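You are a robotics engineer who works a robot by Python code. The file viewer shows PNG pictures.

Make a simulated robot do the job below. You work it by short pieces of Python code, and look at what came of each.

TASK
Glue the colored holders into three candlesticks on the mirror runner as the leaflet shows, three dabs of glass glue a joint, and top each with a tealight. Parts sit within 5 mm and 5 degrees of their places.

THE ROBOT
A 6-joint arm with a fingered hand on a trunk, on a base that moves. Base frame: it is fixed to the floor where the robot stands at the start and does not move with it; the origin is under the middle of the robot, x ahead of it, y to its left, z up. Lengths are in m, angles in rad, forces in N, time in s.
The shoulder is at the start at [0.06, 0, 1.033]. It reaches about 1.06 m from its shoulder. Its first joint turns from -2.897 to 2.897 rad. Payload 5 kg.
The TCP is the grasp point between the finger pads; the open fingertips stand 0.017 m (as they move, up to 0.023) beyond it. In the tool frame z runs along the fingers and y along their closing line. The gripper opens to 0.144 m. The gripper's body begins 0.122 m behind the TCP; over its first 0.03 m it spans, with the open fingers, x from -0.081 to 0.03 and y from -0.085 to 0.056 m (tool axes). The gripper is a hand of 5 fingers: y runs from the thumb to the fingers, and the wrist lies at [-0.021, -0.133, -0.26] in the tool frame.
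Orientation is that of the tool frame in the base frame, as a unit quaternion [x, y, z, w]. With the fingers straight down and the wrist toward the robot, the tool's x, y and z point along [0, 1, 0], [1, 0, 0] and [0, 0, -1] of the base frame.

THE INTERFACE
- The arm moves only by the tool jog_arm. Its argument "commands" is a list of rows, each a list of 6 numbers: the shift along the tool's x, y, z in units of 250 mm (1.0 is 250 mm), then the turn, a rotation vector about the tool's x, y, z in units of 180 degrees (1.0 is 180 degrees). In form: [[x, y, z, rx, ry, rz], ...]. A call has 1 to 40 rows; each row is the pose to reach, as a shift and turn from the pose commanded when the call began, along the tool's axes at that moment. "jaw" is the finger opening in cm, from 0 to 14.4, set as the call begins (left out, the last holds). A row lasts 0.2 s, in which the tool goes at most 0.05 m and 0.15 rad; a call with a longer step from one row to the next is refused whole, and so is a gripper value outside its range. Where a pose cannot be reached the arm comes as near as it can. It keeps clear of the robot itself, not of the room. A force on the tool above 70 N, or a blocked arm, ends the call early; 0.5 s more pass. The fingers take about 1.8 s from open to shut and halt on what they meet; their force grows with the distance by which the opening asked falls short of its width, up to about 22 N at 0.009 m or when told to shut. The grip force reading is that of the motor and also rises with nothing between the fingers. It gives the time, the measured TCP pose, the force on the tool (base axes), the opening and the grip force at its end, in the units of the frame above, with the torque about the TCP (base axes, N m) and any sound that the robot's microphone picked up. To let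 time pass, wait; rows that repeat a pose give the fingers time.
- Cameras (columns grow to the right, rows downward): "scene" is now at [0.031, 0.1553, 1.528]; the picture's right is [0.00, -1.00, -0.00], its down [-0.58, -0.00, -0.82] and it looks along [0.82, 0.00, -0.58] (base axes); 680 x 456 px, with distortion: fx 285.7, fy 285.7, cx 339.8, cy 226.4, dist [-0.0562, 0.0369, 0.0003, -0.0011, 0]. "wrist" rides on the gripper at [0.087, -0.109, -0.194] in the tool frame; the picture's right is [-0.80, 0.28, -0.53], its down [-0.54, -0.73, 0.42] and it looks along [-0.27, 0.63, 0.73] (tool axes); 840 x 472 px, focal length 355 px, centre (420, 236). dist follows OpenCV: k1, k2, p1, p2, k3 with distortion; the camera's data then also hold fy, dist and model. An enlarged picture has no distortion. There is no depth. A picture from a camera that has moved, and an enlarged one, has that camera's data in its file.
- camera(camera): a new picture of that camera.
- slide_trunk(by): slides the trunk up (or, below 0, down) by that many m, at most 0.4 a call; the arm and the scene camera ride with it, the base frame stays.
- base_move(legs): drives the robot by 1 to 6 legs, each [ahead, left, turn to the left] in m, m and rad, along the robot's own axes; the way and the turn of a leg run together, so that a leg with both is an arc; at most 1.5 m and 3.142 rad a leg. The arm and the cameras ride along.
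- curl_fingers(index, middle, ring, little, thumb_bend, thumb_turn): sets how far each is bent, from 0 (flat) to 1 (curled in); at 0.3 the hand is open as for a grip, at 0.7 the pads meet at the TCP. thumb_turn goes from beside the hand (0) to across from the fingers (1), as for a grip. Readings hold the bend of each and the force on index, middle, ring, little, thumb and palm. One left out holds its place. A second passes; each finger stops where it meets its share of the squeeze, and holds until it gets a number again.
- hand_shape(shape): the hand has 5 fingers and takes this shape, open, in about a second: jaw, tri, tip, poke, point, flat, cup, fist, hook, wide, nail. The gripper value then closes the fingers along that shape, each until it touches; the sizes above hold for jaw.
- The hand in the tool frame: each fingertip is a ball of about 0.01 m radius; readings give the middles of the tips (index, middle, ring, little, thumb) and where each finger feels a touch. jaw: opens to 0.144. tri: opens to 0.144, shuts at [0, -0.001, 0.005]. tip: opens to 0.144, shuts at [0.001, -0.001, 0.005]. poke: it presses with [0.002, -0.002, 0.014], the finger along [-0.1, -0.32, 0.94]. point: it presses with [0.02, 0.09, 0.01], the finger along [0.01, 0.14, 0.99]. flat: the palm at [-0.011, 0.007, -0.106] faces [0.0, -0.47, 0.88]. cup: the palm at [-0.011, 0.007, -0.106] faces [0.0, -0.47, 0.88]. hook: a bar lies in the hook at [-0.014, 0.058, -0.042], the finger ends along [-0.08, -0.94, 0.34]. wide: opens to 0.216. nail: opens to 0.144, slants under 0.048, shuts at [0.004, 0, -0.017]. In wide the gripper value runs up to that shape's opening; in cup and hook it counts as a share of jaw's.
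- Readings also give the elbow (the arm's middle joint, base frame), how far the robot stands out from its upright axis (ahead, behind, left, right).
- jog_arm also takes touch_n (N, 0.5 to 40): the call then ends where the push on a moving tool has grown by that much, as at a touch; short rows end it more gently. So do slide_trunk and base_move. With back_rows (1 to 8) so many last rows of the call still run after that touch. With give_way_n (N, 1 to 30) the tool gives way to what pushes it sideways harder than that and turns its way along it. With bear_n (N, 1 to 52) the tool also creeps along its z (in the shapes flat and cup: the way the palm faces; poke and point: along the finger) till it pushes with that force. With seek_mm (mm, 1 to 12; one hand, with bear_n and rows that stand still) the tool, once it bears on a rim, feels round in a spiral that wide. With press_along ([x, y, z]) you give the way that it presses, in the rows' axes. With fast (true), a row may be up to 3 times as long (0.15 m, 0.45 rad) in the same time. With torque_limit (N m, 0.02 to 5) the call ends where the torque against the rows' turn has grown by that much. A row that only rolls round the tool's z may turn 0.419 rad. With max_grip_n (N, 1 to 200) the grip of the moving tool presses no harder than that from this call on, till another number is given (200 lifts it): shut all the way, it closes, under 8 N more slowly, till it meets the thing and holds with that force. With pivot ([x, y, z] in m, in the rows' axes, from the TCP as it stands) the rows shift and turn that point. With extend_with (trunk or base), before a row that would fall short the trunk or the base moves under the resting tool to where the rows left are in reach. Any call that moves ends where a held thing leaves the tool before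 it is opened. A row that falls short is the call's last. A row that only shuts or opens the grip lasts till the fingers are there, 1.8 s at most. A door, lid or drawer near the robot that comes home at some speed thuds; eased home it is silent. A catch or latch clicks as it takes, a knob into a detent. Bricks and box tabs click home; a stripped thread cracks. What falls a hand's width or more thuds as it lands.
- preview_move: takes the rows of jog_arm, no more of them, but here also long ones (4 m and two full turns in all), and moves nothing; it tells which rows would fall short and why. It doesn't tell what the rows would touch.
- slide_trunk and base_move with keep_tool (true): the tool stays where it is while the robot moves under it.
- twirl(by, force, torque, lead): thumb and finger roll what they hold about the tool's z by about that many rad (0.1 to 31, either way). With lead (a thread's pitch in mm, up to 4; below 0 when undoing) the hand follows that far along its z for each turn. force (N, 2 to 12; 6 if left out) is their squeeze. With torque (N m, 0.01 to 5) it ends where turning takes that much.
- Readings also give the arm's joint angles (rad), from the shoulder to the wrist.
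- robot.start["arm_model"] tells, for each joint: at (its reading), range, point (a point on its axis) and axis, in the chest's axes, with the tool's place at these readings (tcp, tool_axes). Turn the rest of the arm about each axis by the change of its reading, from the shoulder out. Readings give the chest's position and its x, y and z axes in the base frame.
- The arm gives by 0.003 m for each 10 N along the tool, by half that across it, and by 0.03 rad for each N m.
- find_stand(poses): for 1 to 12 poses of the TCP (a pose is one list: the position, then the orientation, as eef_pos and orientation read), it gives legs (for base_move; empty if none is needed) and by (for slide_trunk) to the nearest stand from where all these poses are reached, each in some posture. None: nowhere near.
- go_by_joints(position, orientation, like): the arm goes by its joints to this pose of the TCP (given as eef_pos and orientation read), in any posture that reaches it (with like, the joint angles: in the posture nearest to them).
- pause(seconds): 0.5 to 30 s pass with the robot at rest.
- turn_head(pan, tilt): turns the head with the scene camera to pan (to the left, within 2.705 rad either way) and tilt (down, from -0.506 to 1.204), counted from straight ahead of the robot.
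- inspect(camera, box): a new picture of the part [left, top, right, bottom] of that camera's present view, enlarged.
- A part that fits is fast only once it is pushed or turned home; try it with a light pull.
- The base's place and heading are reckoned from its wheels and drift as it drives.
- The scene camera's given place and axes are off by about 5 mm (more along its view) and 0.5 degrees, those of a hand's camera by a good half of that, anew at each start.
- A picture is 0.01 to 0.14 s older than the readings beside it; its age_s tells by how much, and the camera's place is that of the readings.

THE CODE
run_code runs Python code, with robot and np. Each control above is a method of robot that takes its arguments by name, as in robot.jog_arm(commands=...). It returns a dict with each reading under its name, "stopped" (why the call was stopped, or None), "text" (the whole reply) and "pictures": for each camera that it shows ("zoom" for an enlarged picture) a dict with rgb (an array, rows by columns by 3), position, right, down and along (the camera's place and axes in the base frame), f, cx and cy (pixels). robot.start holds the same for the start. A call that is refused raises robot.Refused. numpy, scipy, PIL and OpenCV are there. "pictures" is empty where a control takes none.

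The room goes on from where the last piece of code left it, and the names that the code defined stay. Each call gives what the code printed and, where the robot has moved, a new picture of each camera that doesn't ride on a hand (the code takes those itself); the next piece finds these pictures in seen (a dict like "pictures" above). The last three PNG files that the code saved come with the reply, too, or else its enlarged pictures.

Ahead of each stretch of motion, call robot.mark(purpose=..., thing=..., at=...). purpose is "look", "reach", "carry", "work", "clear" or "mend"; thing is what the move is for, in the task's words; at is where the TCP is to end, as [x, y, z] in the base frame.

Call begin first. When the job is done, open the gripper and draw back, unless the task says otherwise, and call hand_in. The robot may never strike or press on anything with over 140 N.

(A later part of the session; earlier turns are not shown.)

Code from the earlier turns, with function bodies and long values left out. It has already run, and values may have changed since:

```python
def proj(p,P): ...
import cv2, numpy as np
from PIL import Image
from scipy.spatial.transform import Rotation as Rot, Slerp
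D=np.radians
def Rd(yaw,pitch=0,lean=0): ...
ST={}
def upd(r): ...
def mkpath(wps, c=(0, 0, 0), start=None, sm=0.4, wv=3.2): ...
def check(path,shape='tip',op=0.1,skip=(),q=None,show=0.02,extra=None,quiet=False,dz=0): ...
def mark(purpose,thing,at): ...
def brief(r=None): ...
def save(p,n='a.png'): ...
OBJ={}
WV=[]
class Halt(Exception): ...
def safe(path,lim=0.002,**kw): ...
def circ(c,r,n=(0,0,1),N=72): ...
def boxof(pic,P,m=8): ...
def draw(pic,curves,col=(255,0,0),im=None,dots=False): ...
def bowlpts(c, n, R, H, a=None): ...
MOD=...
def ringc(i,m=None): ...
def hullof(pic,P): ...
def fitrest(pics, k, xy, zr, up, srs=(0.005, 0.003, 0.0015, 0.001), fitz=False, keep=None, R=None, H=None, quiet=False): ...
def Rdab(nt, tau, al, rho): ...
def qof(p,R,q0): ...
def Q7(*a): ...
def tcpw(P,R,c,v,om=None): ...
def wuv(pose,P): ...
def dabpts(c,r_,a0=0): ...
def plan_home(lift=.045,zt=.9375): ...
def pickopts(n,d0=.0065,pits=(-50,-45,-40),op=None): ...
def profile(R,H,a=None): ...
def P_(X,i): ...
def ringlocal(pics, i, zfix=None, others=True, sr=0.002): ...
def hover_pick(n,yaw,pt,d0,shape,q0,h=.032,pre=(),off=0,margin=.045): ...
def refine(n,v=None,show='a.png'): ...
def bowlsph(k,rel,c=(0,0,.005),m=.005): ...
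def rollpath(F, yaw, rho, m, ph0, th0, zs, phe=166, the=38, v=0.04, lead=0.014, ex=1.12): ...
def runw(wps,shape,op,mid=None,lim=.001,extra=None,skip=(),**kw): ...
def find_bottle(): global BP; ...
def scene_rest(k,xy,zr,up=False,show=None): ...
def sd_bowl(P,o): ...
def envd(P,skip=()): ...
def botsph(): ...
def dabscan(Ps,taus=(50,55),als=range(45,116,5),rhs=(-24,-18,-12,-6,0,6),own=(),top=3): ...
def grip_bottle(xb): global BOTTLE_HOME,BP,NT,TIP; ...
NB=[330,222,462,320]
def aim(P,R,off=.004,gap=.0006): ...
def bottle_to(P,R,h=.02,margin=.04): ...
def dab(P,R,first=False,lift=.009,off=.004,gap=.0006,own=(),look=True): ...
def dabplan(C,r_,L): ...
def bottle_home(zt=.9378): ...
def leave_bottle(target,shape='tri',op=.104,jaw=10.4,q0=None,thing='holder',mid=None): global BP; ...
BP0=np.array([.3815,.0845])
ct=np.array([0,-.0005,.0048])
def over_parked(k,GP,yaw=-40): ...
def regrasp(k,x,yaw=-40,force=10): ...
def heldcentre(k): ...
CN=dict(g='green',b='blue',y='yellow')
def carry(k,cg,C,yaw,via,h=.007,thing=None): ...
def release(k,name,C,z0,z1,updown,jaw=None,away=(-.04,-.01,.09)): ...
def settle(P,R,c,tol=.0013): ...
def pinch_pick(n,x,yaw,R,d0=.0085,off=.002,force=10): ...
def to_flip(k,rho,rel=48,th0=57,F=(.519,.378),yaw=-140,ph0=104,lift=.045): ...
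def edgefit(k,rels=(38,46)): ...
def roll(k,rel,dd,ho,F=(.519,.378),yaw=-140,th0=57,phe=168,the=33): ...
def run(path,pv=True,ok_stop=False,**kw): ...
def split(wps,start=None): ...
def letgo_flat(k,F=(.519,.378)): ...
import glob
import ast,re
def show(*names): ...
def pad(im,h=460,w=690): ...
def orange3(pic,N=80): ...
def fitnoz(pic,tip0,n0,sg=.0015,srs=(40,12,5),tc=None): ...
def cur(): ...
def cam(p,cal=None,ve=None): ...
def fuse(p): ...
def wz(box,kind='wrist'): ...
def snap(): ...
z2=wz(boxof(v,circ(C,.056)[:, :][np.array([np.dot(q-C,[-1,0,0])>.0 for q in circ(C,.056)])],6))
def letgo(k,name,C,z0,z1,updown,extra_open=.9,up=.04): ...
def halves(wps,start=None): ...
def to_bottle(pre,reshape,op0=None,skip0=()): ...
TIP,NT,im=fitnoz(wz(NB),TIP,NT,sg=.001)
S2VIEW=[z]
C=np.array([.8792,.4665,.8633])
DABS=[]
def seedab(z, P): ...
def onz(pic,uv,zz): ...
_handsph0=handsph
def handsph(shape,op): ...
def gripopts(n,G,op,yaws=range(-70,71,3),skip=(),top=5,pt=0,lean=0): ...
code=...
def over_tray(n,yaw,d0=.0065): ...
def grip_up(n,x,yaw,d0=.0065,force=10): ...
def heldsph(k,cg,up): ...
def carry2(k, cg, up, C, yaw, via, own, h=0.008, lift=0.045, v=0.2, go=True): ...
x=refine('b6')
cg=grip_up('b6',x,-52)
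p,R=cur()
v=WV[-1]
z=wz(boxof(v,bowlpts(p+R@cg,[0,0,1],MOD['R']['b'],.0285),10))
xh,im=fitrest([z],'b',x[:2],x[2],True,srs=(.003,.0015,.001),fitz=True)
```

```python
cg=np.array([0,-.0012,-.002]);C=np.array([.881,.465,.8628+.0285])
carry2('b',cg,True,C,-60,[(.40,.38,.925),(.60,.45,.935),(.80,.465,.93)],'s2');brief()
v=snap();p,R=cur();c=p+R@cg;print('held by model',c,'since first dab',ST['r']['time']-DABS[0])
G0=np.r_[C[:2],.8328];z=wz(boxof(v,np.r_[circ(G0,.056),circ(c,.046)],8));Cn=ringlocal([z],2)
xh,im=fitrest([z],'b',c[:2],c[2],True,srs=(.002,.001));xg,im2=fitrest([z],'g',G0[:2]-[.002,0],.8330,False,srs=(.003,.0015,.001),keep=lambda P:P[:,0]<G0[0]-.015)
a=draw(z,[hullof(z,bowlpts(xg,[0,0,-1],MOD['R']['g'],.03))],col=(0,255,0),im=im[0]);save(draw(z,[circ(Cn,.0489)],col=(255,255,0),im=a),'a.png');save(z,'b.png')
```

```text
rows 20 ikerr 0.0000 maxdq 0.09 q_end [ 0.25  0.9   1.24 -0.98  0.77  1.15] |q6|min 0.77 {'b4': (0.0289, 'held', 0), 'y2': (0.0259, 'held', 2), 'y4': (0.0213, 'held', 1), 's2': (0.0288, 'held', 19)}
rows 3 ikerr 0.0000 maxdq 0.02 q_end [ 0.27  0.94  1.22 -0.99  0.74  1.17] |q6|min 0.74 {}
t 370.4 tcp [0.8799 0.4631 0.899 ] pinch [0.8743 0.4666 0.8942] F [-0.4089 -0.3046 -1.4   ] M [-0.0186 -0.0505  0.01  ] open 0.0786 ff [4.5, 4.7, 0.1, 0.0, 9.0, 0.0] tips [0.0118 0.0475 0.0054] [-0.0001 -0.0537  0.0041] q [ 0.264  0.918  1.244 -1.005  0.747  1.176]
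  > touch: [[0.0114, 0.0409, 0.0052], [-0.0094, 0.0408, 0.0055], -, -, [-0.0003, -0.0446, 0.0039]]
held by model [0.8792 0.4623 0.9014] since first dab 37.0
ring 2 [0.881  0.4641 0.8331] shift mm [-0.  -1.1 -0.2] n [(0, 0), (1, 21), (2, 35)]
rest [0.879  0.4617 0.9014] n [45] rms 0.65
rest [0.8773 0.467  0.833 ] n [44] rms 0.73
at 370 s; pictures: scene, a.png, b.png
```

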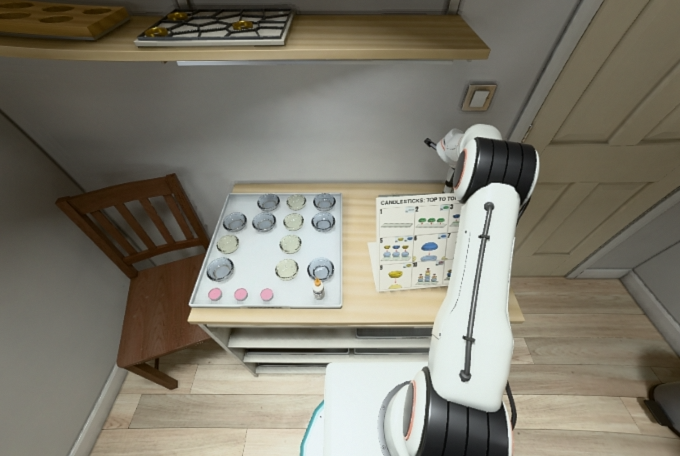

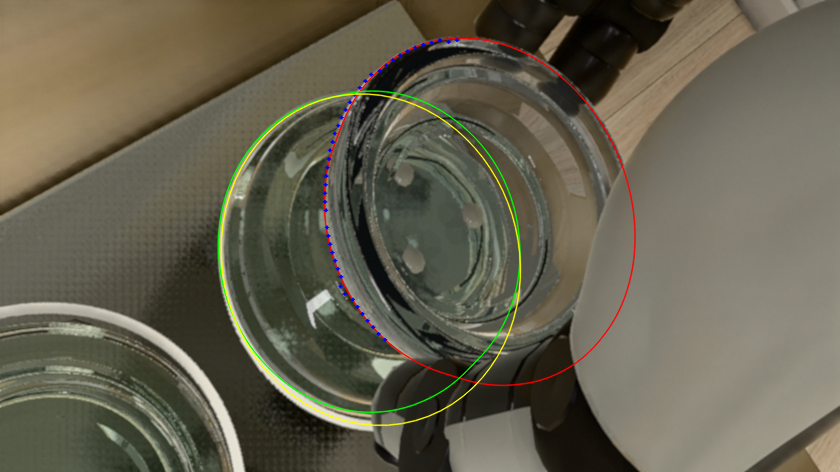

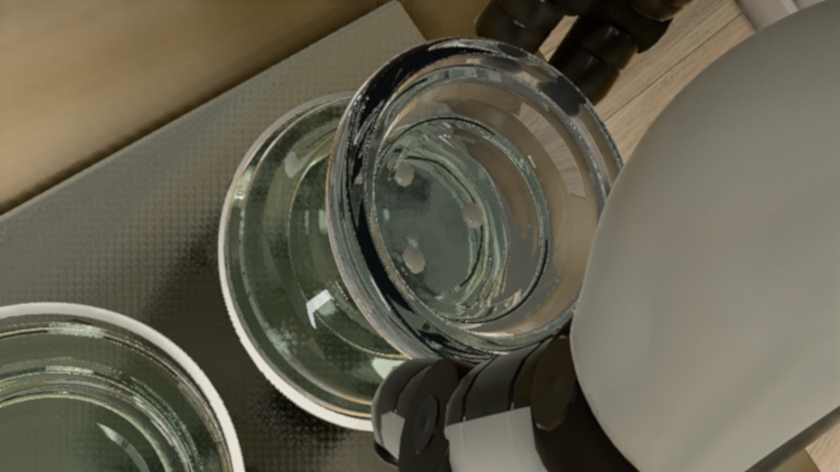

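```python
code='''
def setdown(cg,d,zend,tn=4):
    p,R=cur();c=p+R@cg;xy=c[:2]+np.array(d)
    r=run(mkpath([(np.r_[xy,zend+.0035],R,.02),(np.r_[xy,zend-.004],R,.012)],cg,sm=.1),touch_n=tn,ok_stop=True,pv=False);brief()
    v=snap();p,R=cur();c=p+R@cg;print('held by model',c,'since first dab %.1f'%(ST['r']['time']-DABS[0]) if DABS else '');return c,v
'''
open('/workdir/lib41.py','w').write(code);exec(code)
c,v=setdown(cg,[0.0001,.0029],C[2])
z=wz(boxof(v,np.r_[circ(G0,.056),circ(c,.046)],8));Cn=ringlocal([z],2)
xh,im=fitrest([z],'b',c[:2],c[2],True,srs=(.002,.001));print('blue-ring mm',(xh-Cn)*1000)
save(draw(z,[circ(Cn,.0489)],col=(255,255,0),im=im[0]),'a.png');save(z,'b.png')
```

```text
t 372.0 tcp [0.8816 0.4663 0.8863] pinch [0.876  0.4699 0.8815] F [ 1.122  -1.1451  2.8   ] M [ 0.0141  0.0007 -0.04  ] open 0.0787 ff [4.7, 5.3, 0.0, 0.0, 9.0, 0.0] tips [0.0118 0.0475 0.0054] [-0.0001 -0.0537  0.0041] q [ 0.262  0.949  1.225 -1.016  0.733  1.203]
  > touch: [[0.011, 0.0414, 0.0037], [-0.0086, 0.0401, 0.0037], -, -, [0.0001, -0.0434, 0.0035]]
held by model [0.8793 0.4662 0.8891] since first dab 38.6
ring 2 [0.8813 0.4634 0.834 ] shift mm [ 0.2 -1.8  0.7] n [(0, 0), (1, 22), (2, 32)]
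rest [0.879  0.4655 0.8891] n [46] rms 0.60
blue-ring mm [-2.2291  2.102  55.0723]
at 372 s; pictures: scene, a.png, b.png
```

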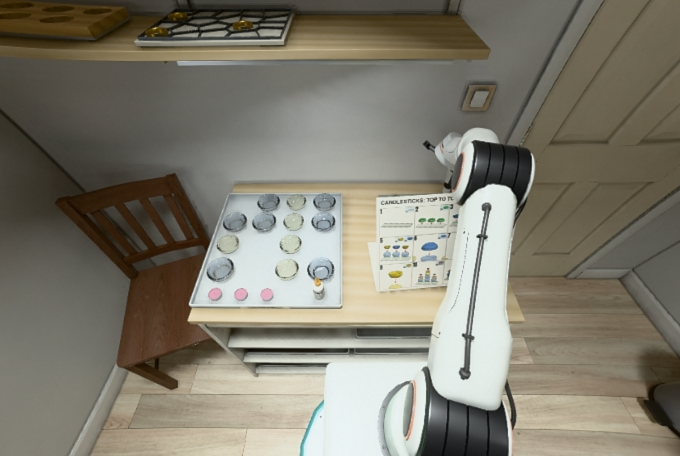

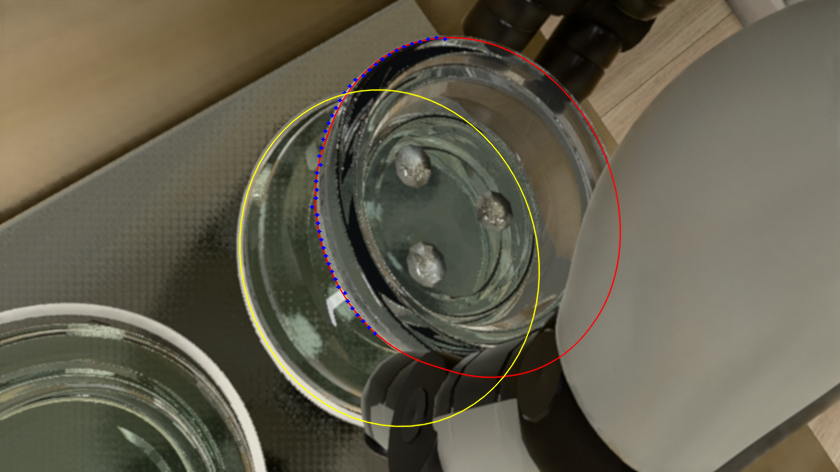

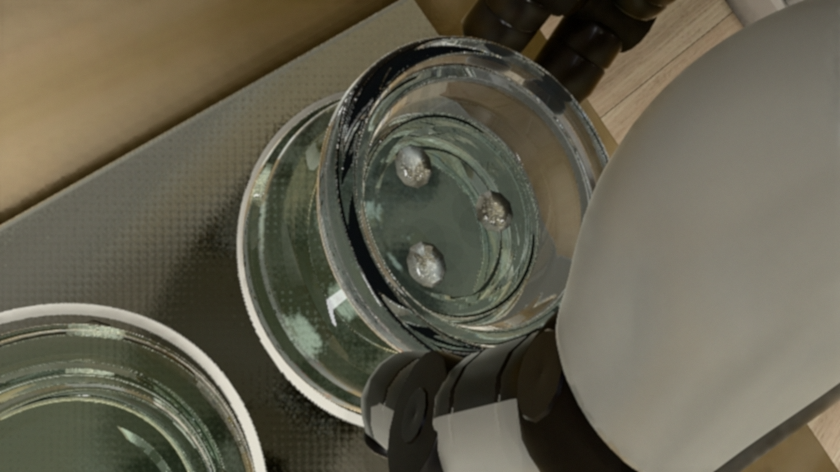

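```python
C1=ringc(1);ims=[]
for i,angs in ((1,(45,165,285)),(0,(45,165,285))):
    for a_ in angs:
        P=ringc(i)+.0425*np.array([np.cos(D(a_)),np.sin(D(a_)),0]);uv=proj(cam(v),P)[0];print(i,a_,uv)
        if 20<uv[0]<820 and 20<uv[1]<452:
            zz=wz([uv[0]-30,uv[1]-20,uv[0]+30,uv[1]+20]);ims.append(cv2.resize(draw(zz,[circ(P,.008)]),(560,315)))
while len(ims)%2: ims.append(ims[0]*0)
save(np.vstack([np.hstack(ims[i:i+2]) for i in range(0,len(ims),2)]),'a.png');save(v,'b.png')
```

```text
1 45 [261.1632 368.9549]
1 165 [141.1276 494.9302]
1 285 [294.8128 498.0303]
0 45 [  3.815  547.4249]
0 165 [-358.3188  877.0923]
0 285 [ 17.6985 785.6568]
at 372 s; pictures: a.png, b.png
```

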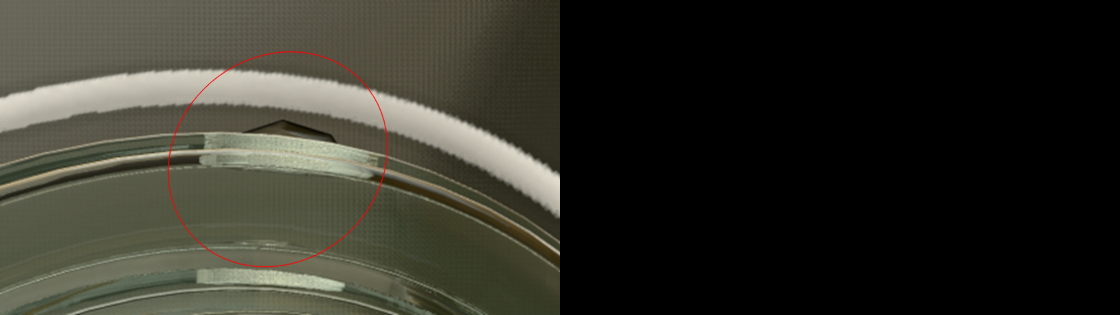

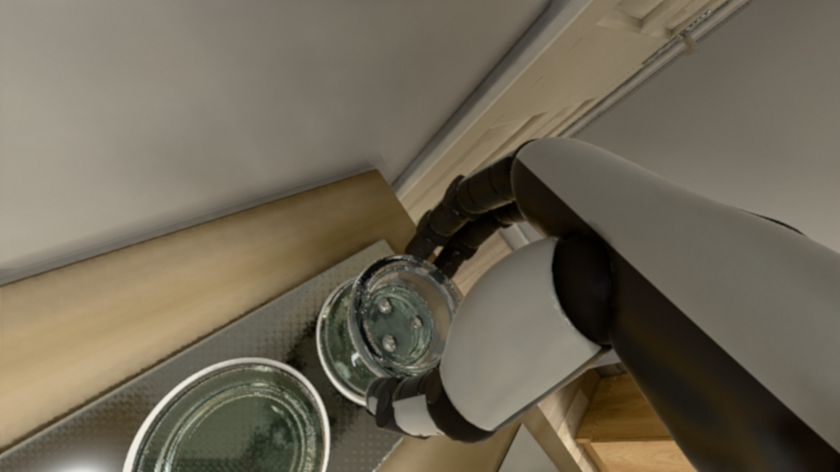

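```python
fs=sorted(glob.glob('/workdir/*_zoom.png'),key=lambda f:int(re.findall(r'(\d+)_zoom',f)[0]));print(len(fs),[re.findall(r'(\d+)_zoom',f)[0] for f in fs[-70:]])
import os;print(os.getcwd())
```

```text
0 []
/workdir/runs/start0
at 372 s; pictures: none, as the robot has not moved
```

```python
fs=sorted(glob.glob('*_zoom.png'),key=lambda f:int(re.findall(r'(\d+)_zoom',f)[0]));print(len(fs),[re.findall(r'(\d+)_zoom',f)[0] for f in fs[-75:]])
sel=[f for f in fs if 250<int(f.split('_')[0])<425];print(len(sel))
th=[]
for f in sel:
    im=np.array(Image.open(f).convert('RGB'));im=cv2.resize(im,(210,118));cv2.putText(im,f.split('_')[0],(2,14),0,.5,(255,0,0),2);th.append(im)
while len(th)%7: th.append(th[0]*0)
save(np.vstack([np.hstack(th[i:i+7]) for i in range(0,len(th),7)]),'a.png')
```

```text
0 []
0
Traceback (most recent call last):
  File "code140", line 7, in <module>
    save(np.vstack([np.hstack(th[i:i+7]) for i in range(0,len(th),7)]),'a.png')
         ~~~~~~~~~^^^^^^^^^^^^^^^^^^^^^^^^^^^^^^^^^^^^^^^^^^^^^^^^^^^^
ValueError: need at least one array to concatenate
at 372 s; pictures: none, as the robot has not moved
```

```python
zl=z2
pre=letgo('b','s2b',[.879,.465],.862,.890,1)
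pre+= [(pre[0][0]+[-.05,-.005,.03],pre[0][1],.18)]
to_bottle(pre,False);brief()
xb,im=find_bottle();save(im,'a.png');save(cv2.resize(zl['rgb'][120:280,280:440],(640,640),interpolation=cv2.INTER_CUBIC),'b.png')
```

```text
open 0.0946 [0.1, 0.1, 0.1, 0.0, 0.1, 0.0]
rows 24 ikerr 0.0000 maxdq 0.15 q_end [-0.38  0.77  1.28 -0.59  1.39 -1.42] |q6|min 0.75 {'s2b': (0.0048, 'ttip', 0)}
rows 22 ikerr 0.0000 maxdq 0.10 q_end [-1.39  0.86  2.08 -1.37  1.68 -2.46] |q6|min 1.41 {}
t 385.1 tcp [0.371  0.0264 0.904 ] pinch [0.3711 0.0335 0.9074] F [0.03   0.7804 0.3   ] M [-0.0282 -0.0015 -0.02  ] open 0.0653 ff [0.0, 0.1, 0.0, 0.0, 0.0, 0.0] tips [0.0121 0.0416 0.006 ] [-0.0008 -0.0437  0.0047] q [-1.388  0.857  2.093 -1.375  1.681 -2.456]
bottle [0.381  0.0873 0.9377] shift mm [1.2 0.9] 80
at 385 s; pictures: scene, a.png, b.png
```

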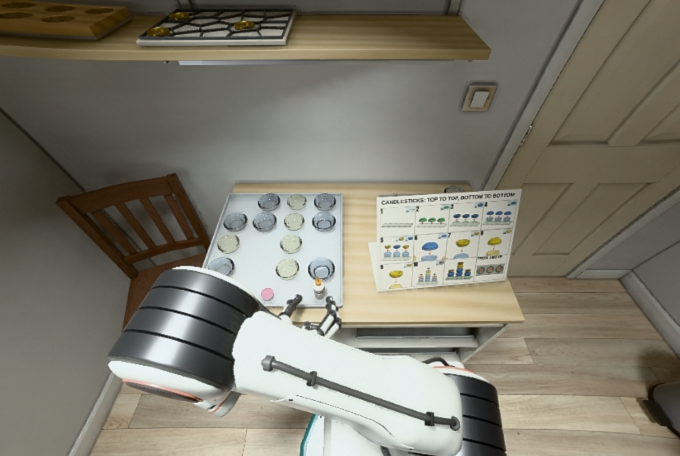

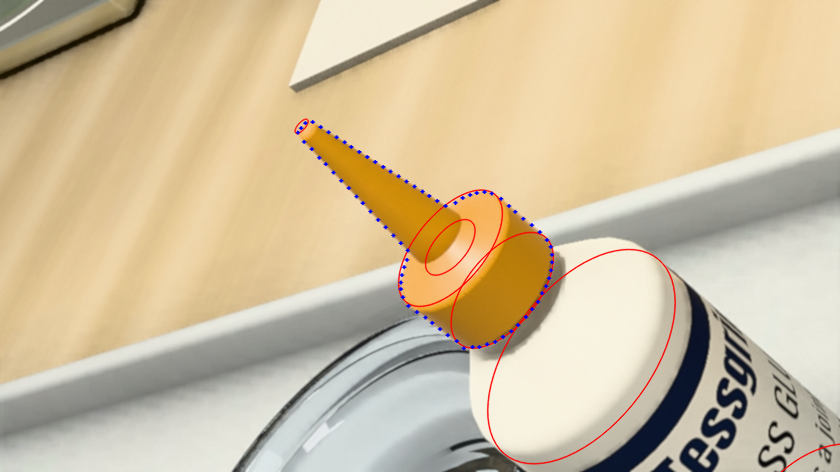

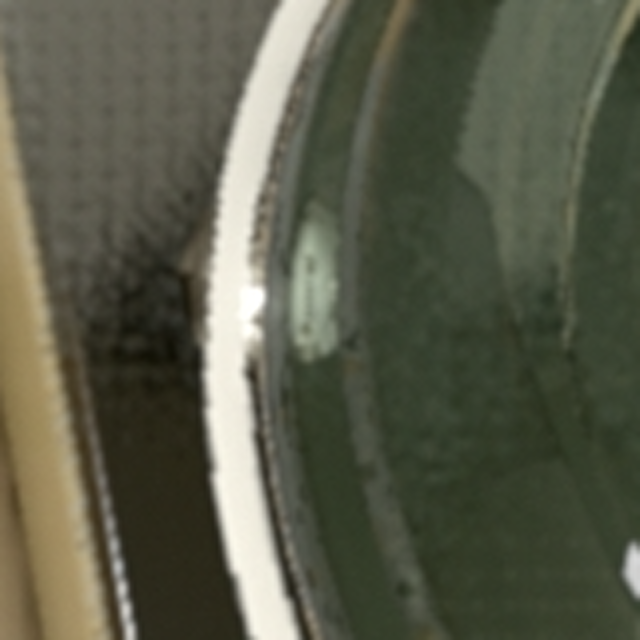

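```python
im=grip_bottle(xb)
C=np.array([.7705,.4612,.8630])
for a0 in (30,90): print(a0,dabscan(dabpts(C,.016,a0),own=('s1',),top=6))
```

```text
rows 7 ikerr 0.0000 maxdq 0.03 q_end [-1.25  0.96  2.03 -1.49  1.62 -2.41] |q6|min 1.62 {'table': (0.0056, 'lPIP', 6), 'trayrim': (0.0131, 'rDIP', 6)}
t 389.1 tcp [0.3846 0.0823 0.8689] pinch [0.3825 0.0895 0.8729] F [-0.1786 -0.6466 -0.3   ] M [ 0.0007 -0.0141 -0.03  ] open 0.0285 ff [2.1, 2.2, 0.0, 0.0, 4.1, 0.0] tips [0.0124 0.0204 0.0058] [-0.0001 -0.027   0.0038] q [-1.244  0.958  2.035 -1.491  1.62  -2.416]
  > mean force: [-0.15, 0.03, -0.03]
  > touch: [[0.0118, 0.0127, 0.0026], [-0.0118, 0.0136, 0.0063], -, -, [-0.0001, -0.0172, 0.0038]]
nozzle tip [ 0.0654 -0.0017 -0.0226] e 21.7 side -0.1 n 80 rms 0.30 world [0.3836 0.0858 0.9383]
30 [(0.0136, 55, 45, 6), (0.0128, 50, 50, 6), (0.0102, 55, 50, 6), (0.01, 55, 50, 0), (0.0098, 50, 55, 6), (0.0098, 50, 55, 0)]
90 [(0.0105, 50, 45, 6), (0.0077, 50, 50, 6), (0.0077, 50, 50, 0), (0.0069, 55, 45, 6), (0.0056, 55, 45, 0), (0.0051, 50, 55, 6)]
at 389 s; pictures: scene, 495_zoom.png
```

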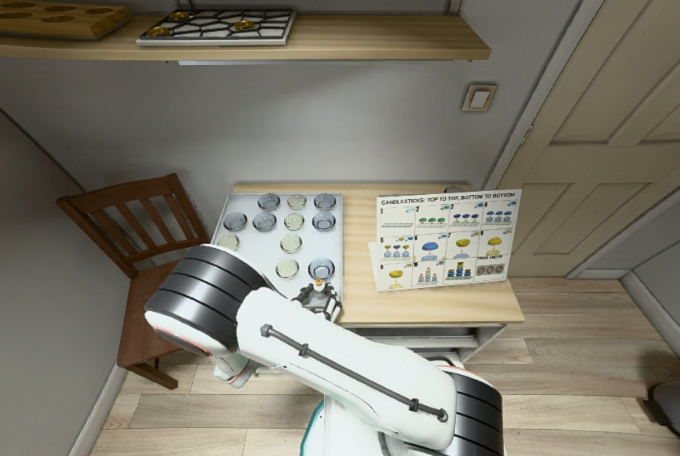

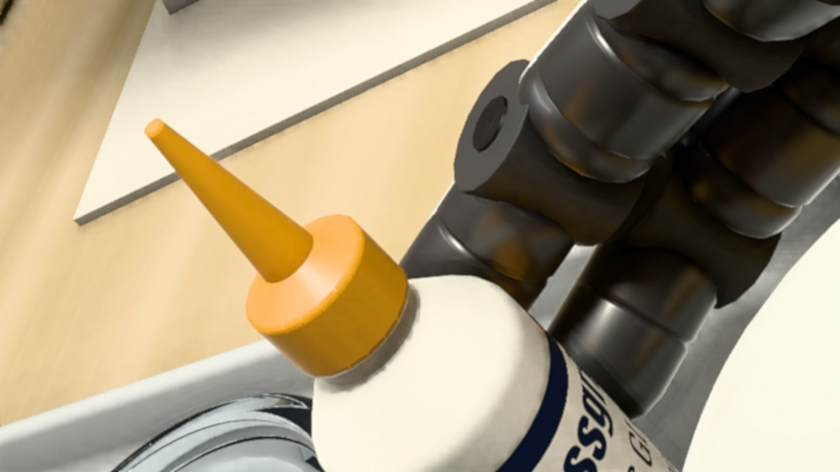

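```python
for a0 in (45,60,75): print(a0,dabscan(dabpts(C,.016,a0),taus=(35,40,45,50),als=range(35,101,5),rhs=(-12,-6,0,6,12),own=('s1',),top=6))
R=Rdab(NT,50,50,6)
for P in dabpts(C,.016,45): check([(aim(P,R,.004,0)-R@TIP,R)],'tri',.03,extra=botsph()[1:],skip=('mirror','s1'),q=Q7(.1,1.1,1.1,-1.5,.9,0),show=.04)
```

```text
45 [(0.0176, 45, 50, 12), (0.016, 50, 45, 12), (0.0153, 45, 55, 12), (0.0146, 40, 60, 12), (0.0145, 45, 55, 6), (0.0134, 45, 60, 6)]
60 [(0.0151, 45, 50, 12), (0.0134, 50, 45, 12), (0.0128, 45, 55, 12), (0.0128, 45, 55, 6), (0.0117, 40, 60, 12), (0.011, 45, 60, 6)]
75 [(0.0129, 45, 50, 12), (0.0119, 50, 40, 12), (0.0117, 40, 55, 12), (0.0116, 50, 45, 12), (0.0109, 45, 55, 12), (0.0109, 45, 55, 6)]
rows 1 ikerr 0.0000 maxdq 0.29 q_end [ 0.04  1.02  1.29 -1.79  0.7   0.17] |q6|min 0.70 {'wall': (0.0379, 'lPIP', 0), 'leaflet': (0.0362, 'forearm', 0), 's2': (0.0389, 'held', 0), 's2b': (0.015, 'held', 0)}
rows 1 ikerr 0.0000 maxdq 0.30 q_end [-0.    1.    1.33 -1.8   0.74  0.19] |q6|min 0.74 {'leaflet': (0.0334, 'forearm', 0), 's2b': (0.0321, 'ttip', 0)}
rows 1 ikerr 0.0000 maxdq 0.38 q_end [ 0.03  0.96  1.42 -1.88  0.72  0.28] |q6|min 0.72 {'leaflet': (0.021, 'forearm', 0), 's2': (0.0373, 'held', 0), 's2b': (0.011, 'held', 0)}
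at 389 s; pictures: none, as the robot has not moved
```

```python
L=[(45,45,55,6),(165,45,55,6),(285,45,55,6)];PL=dabplan(C,.016,L)
bottle_to(*PL[0]);brief()
TIP,NT,im=fitnoz(wz(NB),TIP,NT,sg=.001)
v=snap();z=wz(boxof(v,np.r_[circ(C-[0,0,.03],.056),circ(C,.035)],8));Cn=ringlocal([z],1)
xh,im=fitrest([z],'g',Cn[:2],Cn[2],False,srs=(.003,.0015,.001));print('green-ring mm',(xh-Cn)*1000)
save(draw(z,[circ(Cn,.0489)],col=(0,255,0),im=im[0]),'a.png');save(v,'b.png')
def peek(v,items,w=26):
    ims=[]
    for lab,P in items:
        uv=proj(cam(v),P)[0]
        if 10<uv[0]<830 and 10<uv[1]<462 and (P-cam(v)['position'])@cam(v)['along']>0:
            zz=wz([max(0,uv[0]-w),max(0,uv[1]-w*.6),min(840,uv[0]+w),min(472,uv[1]+w*.6)]);im=cv2.resize(draw(zz,[circ(P,.009)]),(448,252));cv2.putText(im,lab,(4,20),0,.7,(255,0,0),2);ims.append(im)
    while len(ims)%3: ims.append(ims[0]*0)
    return np.vstack([np.hstack(ims[i:i+3]) for i in range(0,len(ims),3)])
MD=[('%d %d'%(i,a_),ringc(i)+.0425*np.array([np.cos(D(a_)),np.sin(D(a_)),0])) for i in (0,1) for a_ in (45,165,285)]
save(peek(v,MD),'c.png')
```

```text
rows 31 ikerr 0.0000 maxdq 0.14 q_end [ 0.    1.03  1.27 -1.85  0.86  0.18] |q6|min 0.86 {}
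t 396.5 tcp [0.8208 0.504  0.9326] pinch [0.8252 0.498  0.9267] F [-0.2082 -0.0817 -0.5   ] M [-0.0082  0.0208  0.01  ] open 0.026 ff [1.9, 2.0, 0.1, 0.1, 3.7, 0.1] tips [0.0124 0.0204 0.0058] [ 0.0007 -0.0281  0.0057] q [-0.002  1.016  1.29  -1.857  0.869  0.194]
  > touch: [[0.012, 0.0121, 0.0038], [-0.0121, 0.014, 0.0061], -, -, [0.0001, -0.0181, 0.0042]]
nozzle tip [ 0.0642 -0.0019 -0.0251] e 23.9 side 0.0 n 80 rms 0.32 world [0.7814 0.4745 0.8844]
ring 1 [0.7688 0.4597 0.8345] shift mm [-0.6 -1.8  1.2] n [(0, 0), (1, 56), (2, 7)]
rest [0.7671 0.4583 0.8344] n [115] rms 0.74
green-ring mm [-1.6828 -1.351  -0.095 ]
at 397 s; pictures: scene, a.png, b.png, c.png
```

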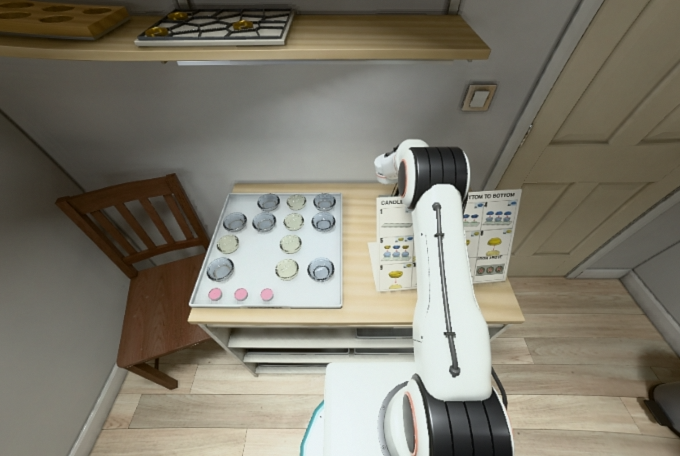

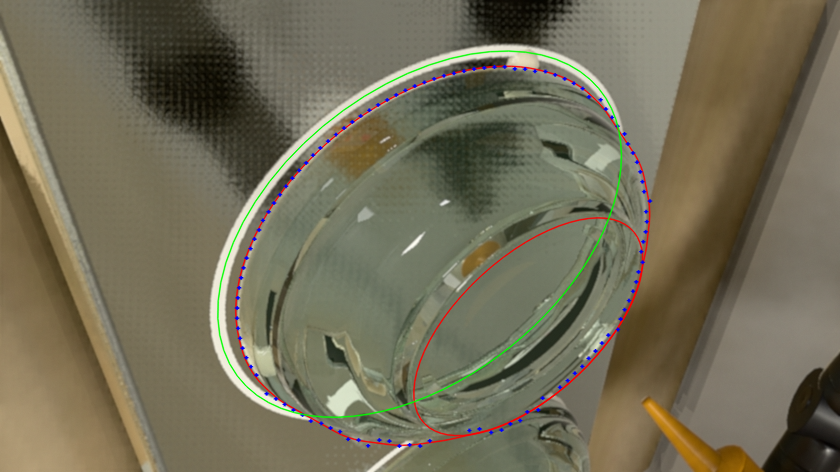

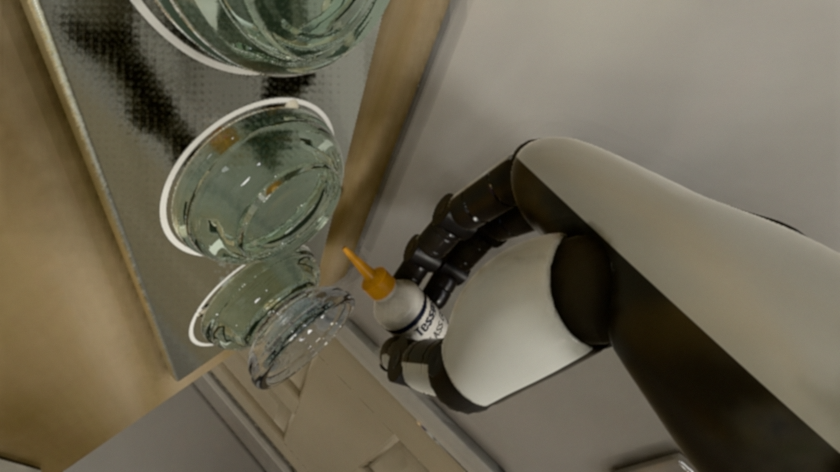

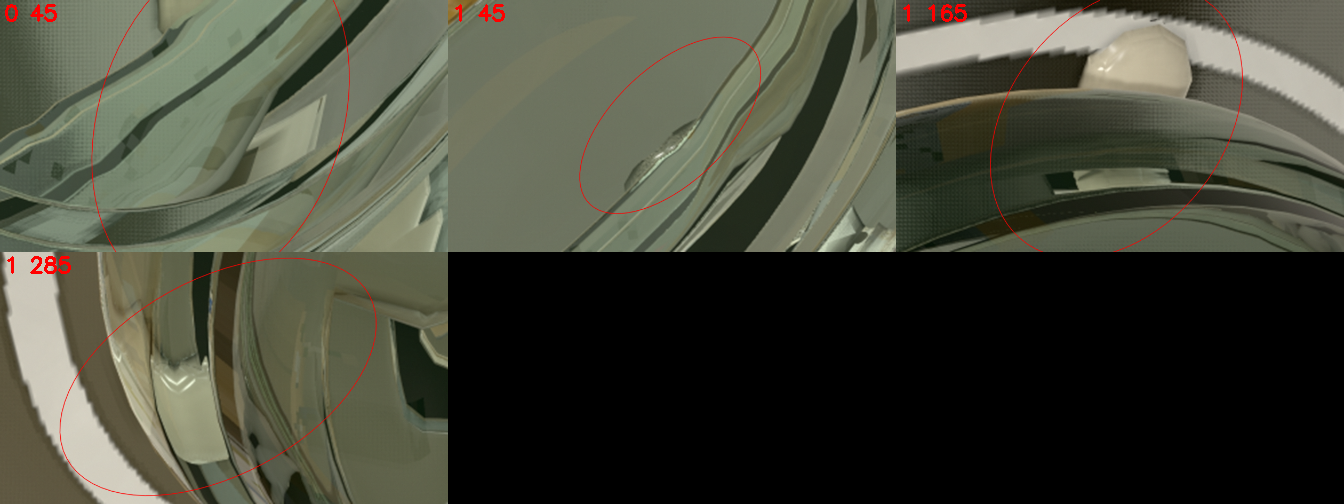

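```python
z1=wz([155,185,255,265]);z2=wz([120,0,400,85]);z3=wz([240,88,340,135])
Ch=np.r_[xh[:2],Cn[2]]
a=draw(z1,[circ(Ch,.042),circ(Ch,.038),circ(Ch,.046)]);save(np.hstack([z1['rgb'][:,120:720],a[:,120:720]]),'a.png');save(z2,'b.png')
save(draw(z3,[circ(Ch,.042),circ(Ch,.046)]),'c.png');print(cam(z1)['position'])
```

```text
[0.63   0.3619 0.9552]
at 397 s; pictures: a.png, b.png, c.png
```

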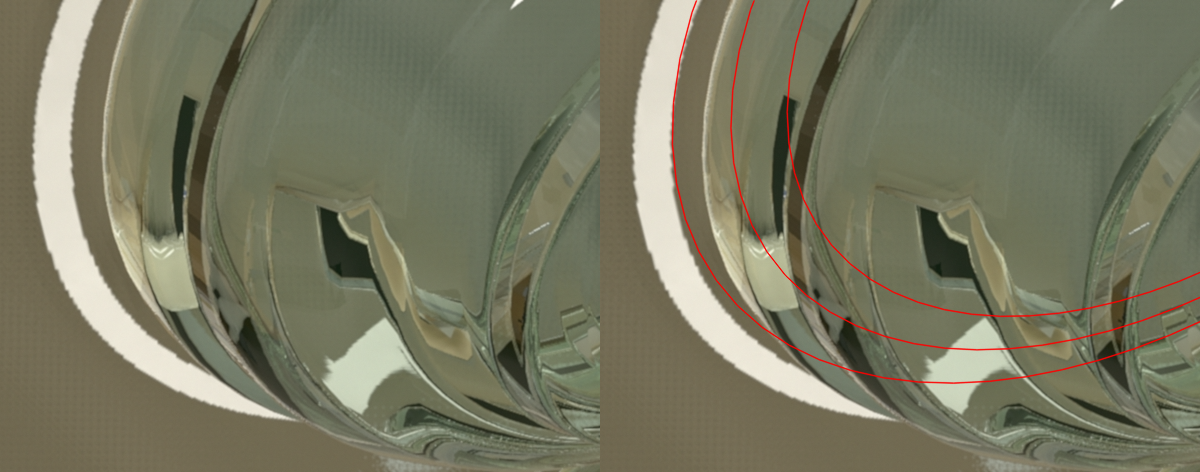

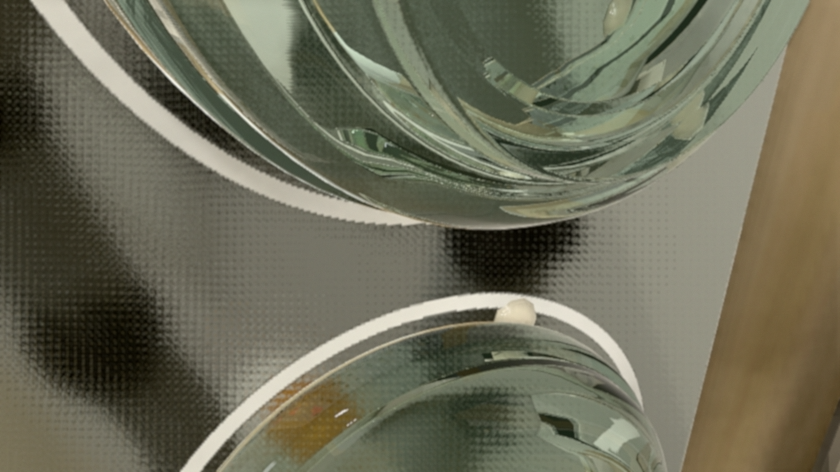

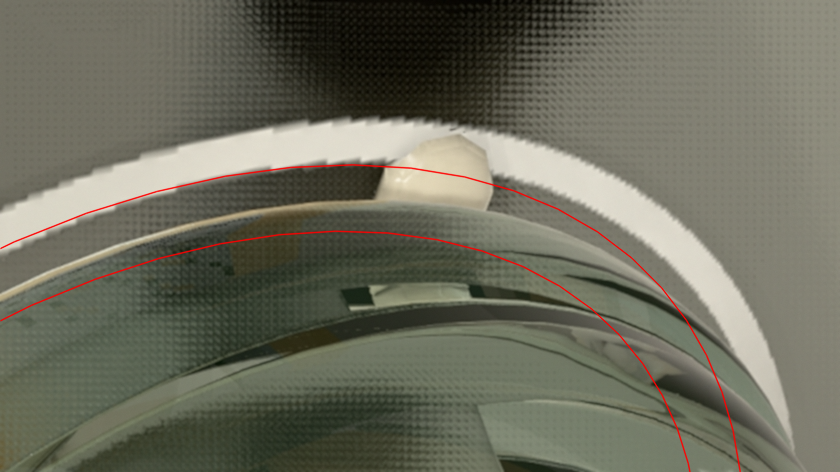

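```python
code='''
def tipzoom():
    p,R=cur();uv=wuv((p,R),p+R@TIP)[0];return wz([uv[0]-42,uv[1]-32,uv[0]+42,uv[1]+26])
def renoz():
    global TIP,NT
    TIP,NT,im=fitnoz(wz(NB),TIP,NT,sg=.001);return im
'''
open('/workdir/lib42.py','w').write(code);exec(code)
C=np.array([.7695,.4600,.8630]);PL=dabplan(C,.016,L);DABS=[];P,R=PL[0]
mark('work','glass glue, dabs on the middle green holder',P-R@TIP)
n=R@NT;run(mkpath([(P-n*.013,R,.04)],TIP,sm=.2),jaw=0,max_grip_n=10);brief()
renoz();za=tipzoom();p,R_=cur();print('tip-P',(p+R_@TIP-P)*1000)
save(draw(za,[circ(C,.0294),P,np.array([p+R_@TIP,p+R_@(TIP+NT*.015)])]),'a.png')
```

```text
t 397.5 tcp [0.8247 0.5062 0.922 ] pinch [0.8282 0.5015 0.9164] F [ 0.8548 -0.0969  0.2   ] M [ 0.0149 -0.0134 -0.03  ] open 0.0284 ff [4.9, 4.7, 0.1, 0.1, 9.4, 0.0] tips [0.0119 0.0212 0.0049] [ 0.0006 -0.0262  0.0042] q [ 0.     1.047  1.281 -1.918  0.885  0.216]
  > touch: [[0.0118, 0.0144, 0.0034], [-0.0119, 0.0146, 0.0053], -, -, [0.0, -0.0178, 0.0037]]
nozzle tip [ 0.0643  0.0004 -0.0252] e 23.7 side 1.2 n 80 rms 0.31 world [0.787  0.478  0.8717]
tip-P [6.1977 6.6512 8.73  ]
at 398 s; pictures: scene, a.png
```

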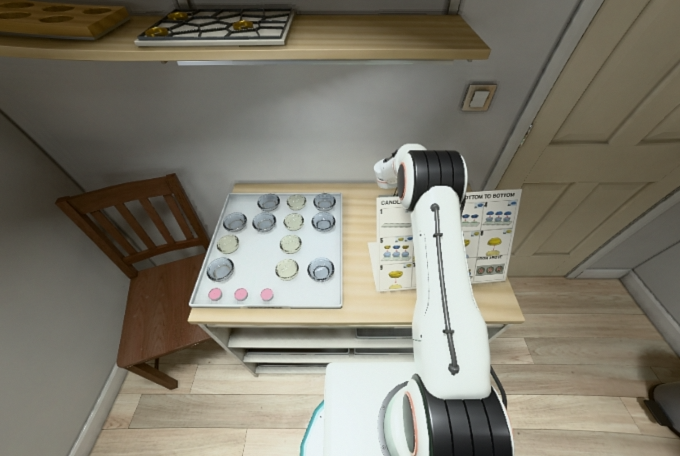

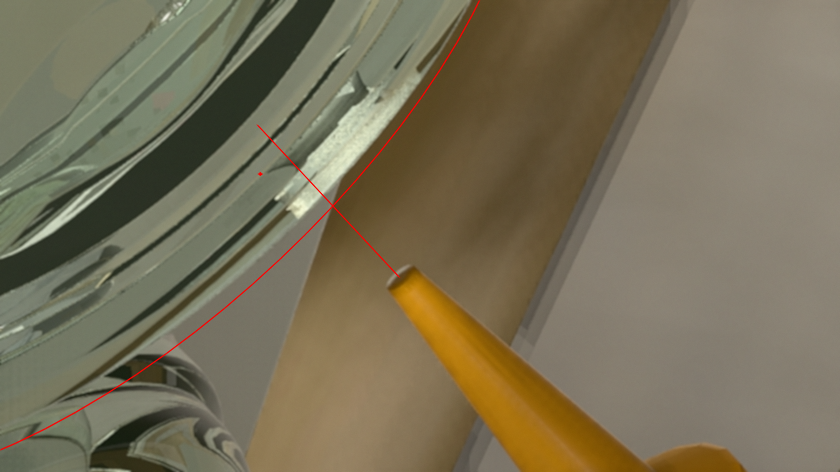

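```python
p,R_=cur();n=R_@NT;A=P-n*.002
run(mkpath([(A,R_,.03)],TIP,sm=.1),pv=False);brief();DABS.append(ST['r']['time'])
zb=tipzoom();renoz();p,R_=cur();print('tip-P',(p+R_@TIP-P)*1000,'n',n);seedab(zb,P)
save(draw(zb,[circ(C,.0294),P,np.array([p+R_@TIP,p+R_@(TIP+NT*.006)]),np.array([p+R_@TIP,p+R_@TIP-[0,0,.004]])]),'a.png')
```

```text
t 398.5 tcp [0.8215 0.5001 0.915 ] pinch [0.8255 0.4955 0.9098] F [ 0.0374  0.6392 -1.2   ] M [-0.0052 -0.0357  0.    ] open 0.0262 ff [4.3, 4.9, 0.1, 0.1, 9.2, 0.1] tips [0.0119 0.0212 0.0049] [-0.0005 -0.0267  0.0051] q [-0.009  1.051  1.3   -1.936  0.894  0.243]
  > touch: [[0.0109, 0.013, 0.0038], [-0.0127, 0.0141, 0.0055], -, -, [0.0, -0.0179, 0.0038]]
nozzle tip [ 0.0638 -0.0022 -0.0246] e 23.3 side -0.4 n 80 rms 0.27 world [0.7843 0.4707 0.8654]
tip-P [ 3.502  -0.6527  2.3941] n [-0.5821 -0.3916 -0.7126]
  no dab seen
at 399 s; pictures: scene, a.png
```

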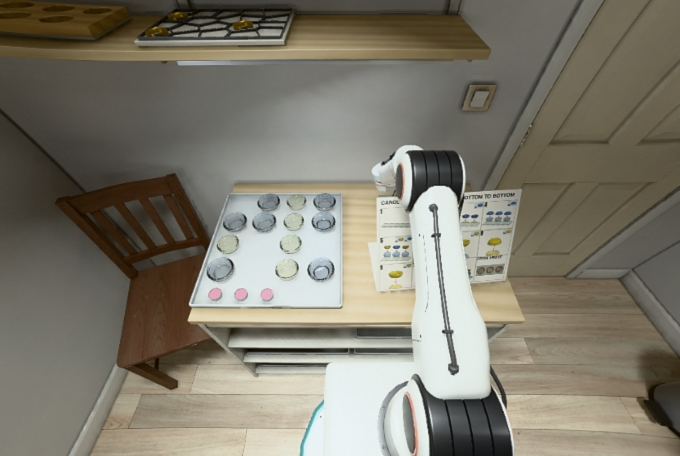

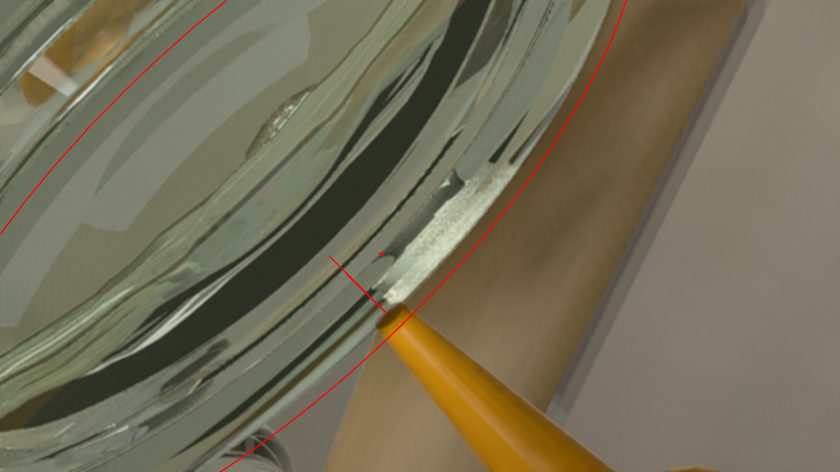

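```python
p,R_=cur();d=np.array([-.001,.0015,-.0019]);run([(p+d,R_)]*2,pv=False);brief();DABS=[ST['r']['time']]
zb=tipzoom();renoz();p,R_=cur();print('tip-P',(p+R_@TIP-P)*1000,'n',n);seedab(zb,P)
save(draw(zb,[circ(C,.0294),P,np.array([p+R_@TIP,p+R_@(TIP+NT*.006)]),np.array([p+R_@TIP,p+R_@TIP-[0,0,.004]])]),'a.png')
```

```text
t 399.1 tcp [0.8197 0.5027 0.912 ] pinch [0.8237 0.498  0.9068] F [ 0.8474  0.0443 -0.2   ] M [-0.0007  0.0141 -0.03  ] open 0.0262 ff [4.3, 5.0, 0.1, 0.0, 9.3, 0.1] tips [0.0119 0.0212 0.0049] [-0.0005 -0.0267  0.0051] q [-0.009  1.058  1.292 -1.932  0.895  0.239]
  > touch: [[0.0107, 0.0128, 0.0053], [-0.0128, 0.0135, 0.0065], -, -, [0.0003, -0.0178, 0.0043]]
nozzle tip [ 0.0639 -0.0021 -0.0245] e 23.2 side -0.2 n 80 rms 0.28 world [0.783  0.4722 0.8637]
tip-P [2.1786 0.8689 0.7489] n [-0.5821 -0.3916 -0.7126]
  dab seen, area 4840 off mm [-1.4 -3.4  0. ]
at 399 s; pictures: scene, a.png
```

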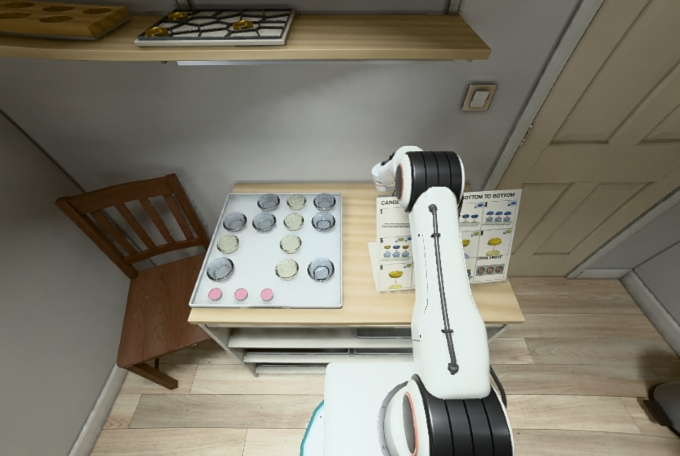

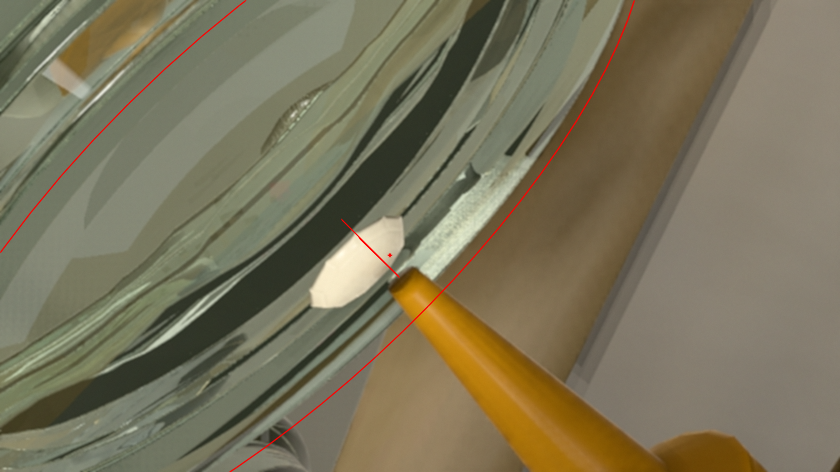

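```python
code='''
def standoff(P,R,first=False,so=.012,own=(),lift=.011):
    p0,R0=cur();tp=p0+R0@TIP;n=R@NT;A=P-n*so
    w=[] if first else [(tp-R0@NT*.006+[0,0,lift-.004],R0,.05)]
    pa=mkpath(w+[(A,R,.08,.6)],TIP,sm=.2);safe(pa+[(P-R@TIP,R)],shape='tri',op=.03,extra=botsph()[1:],skip=('mirror',)+tuple(own),quiet=True)
    run(pa,pv=not first,**({} if first else dict(jaw=0,max_grip_n=4)))
'''
open('/workdir/lib43.py','w').write(code);exec(code)
C[2]=.8620;PL=dabplan(C,.016,L);P,R=PL[1]
standoff(P,R,own=('s1',));renoz()
upd(robot.jog_arm(commands=[[0]*6]*3,jaw=0,max_grip_n=10));print(ST['r']['time'],ST['r']['finger forces']);renoz();za=tipzoom()
p,R_=cur();n=R_@NT;print('tip-axis',(p+R_@TIP-(P-n*.012))*1000)
run(mkpath([(P-n*.007,R_,.03),(P-n*.0025,R_,.012)],TIP,sm=.1),pv=False);print(ST['r']['time'],ST['r']['finger forces'])
zb=tipzoom();renoz();p,R_=cur();print('tip-P',(p+R_@TIP-P)*1000,'n',n);seedab(zb,P)
save(draw(zb,[circ(C,.0294),P,np.array([p+R_@TIP,p+R_@(TIP+NT*.006)])]),'a.png');save(za,'b.png')
```

```text
nozzle tip [ 0.0636 -0.0016 -0.0255] e 24.0 side 0.2 n 80 rms 0.27 world [0.76   0.469  0.8705]
401.1 [4.5, 5.0, 0.0, 0.0, 9.5, 0.0]
nozzle tip [ 0.0645 -0.0011 -0.0238] e 22.7 side 0.4 n 80 rms 0.29 world [0.7614 0.4692 0.8692]
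tip-axis [ 0.5571  0.2846 -1.4431]
402.0 [4.7, 5.2, 0.1, 0.0, 9.8, 0.0]
nozzle tip [ 0.0641 -0.0014 -0.0246] e 23.2 side 0.2 n 80 rms 0.30 world [0.755  0.4657 0.8651]
tip-P [0.9374 1.5818 3.0881] n [-0.5704 -0.396  -0.7196]
  no dab seen
at 402 s; pictures: scene, a.png, b.png
```

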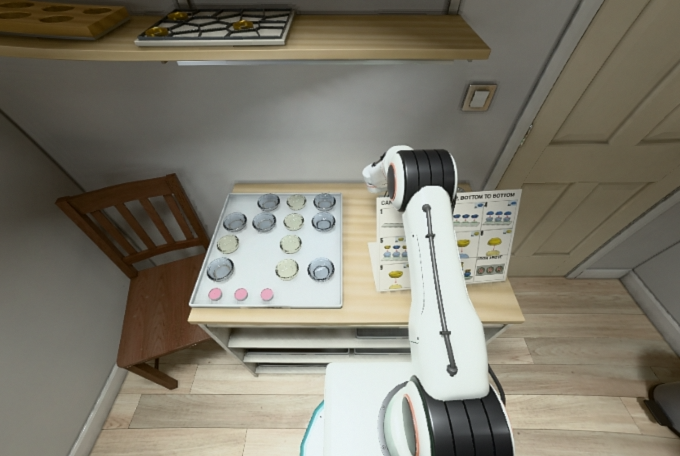

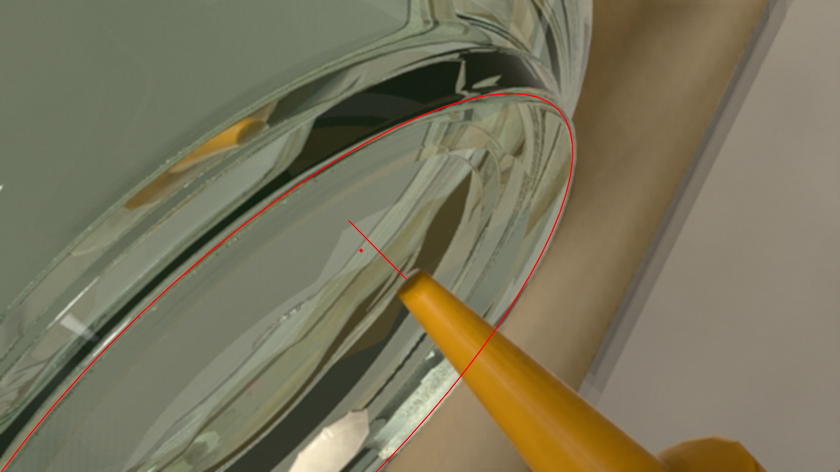

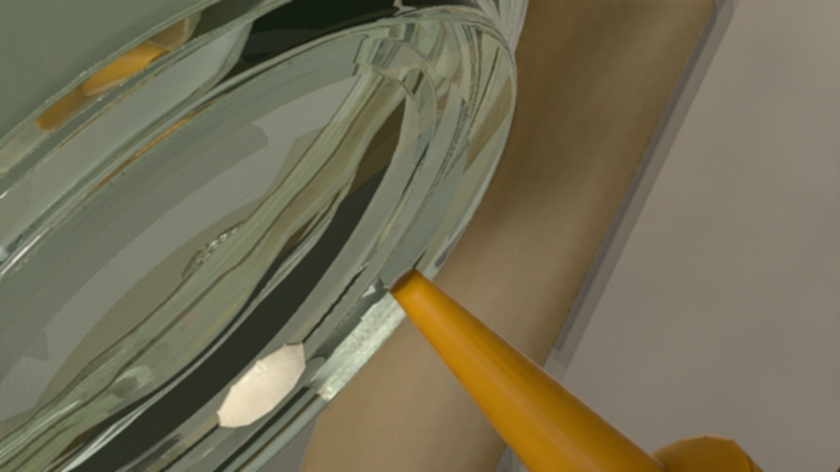

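```python
upd(robot.pause(seconds=.5));print(ST['r']['time'],ST['r']['finger forces'])
zb=tipzoom();renoz();p,R_=cur();print('tip-P',(p+R_@TIP-P)*1000);d_=seedab(zb,P)
save(draw(zb,[circ(C,.0294),P,np.array([p+R_@TIP,p+R_@(TIP+NT*.006)])]),'a.png')
```

```text
402.5 [4.8, 5.2, 0.0, 0.1, 9.7, 0.0]
nozzle tip [ 0.0642 -0.0014 -0.0247] e 23.0 side 0.4 n 80 rms 0.30 world [0.755  0.4657 0.8649]
tip-P [0.9185 1.5326 2.9332]
  dab seen, area 4855 off mm [0.4 1.2 0. ]
at 403 s; pictures: scene, a.png
```

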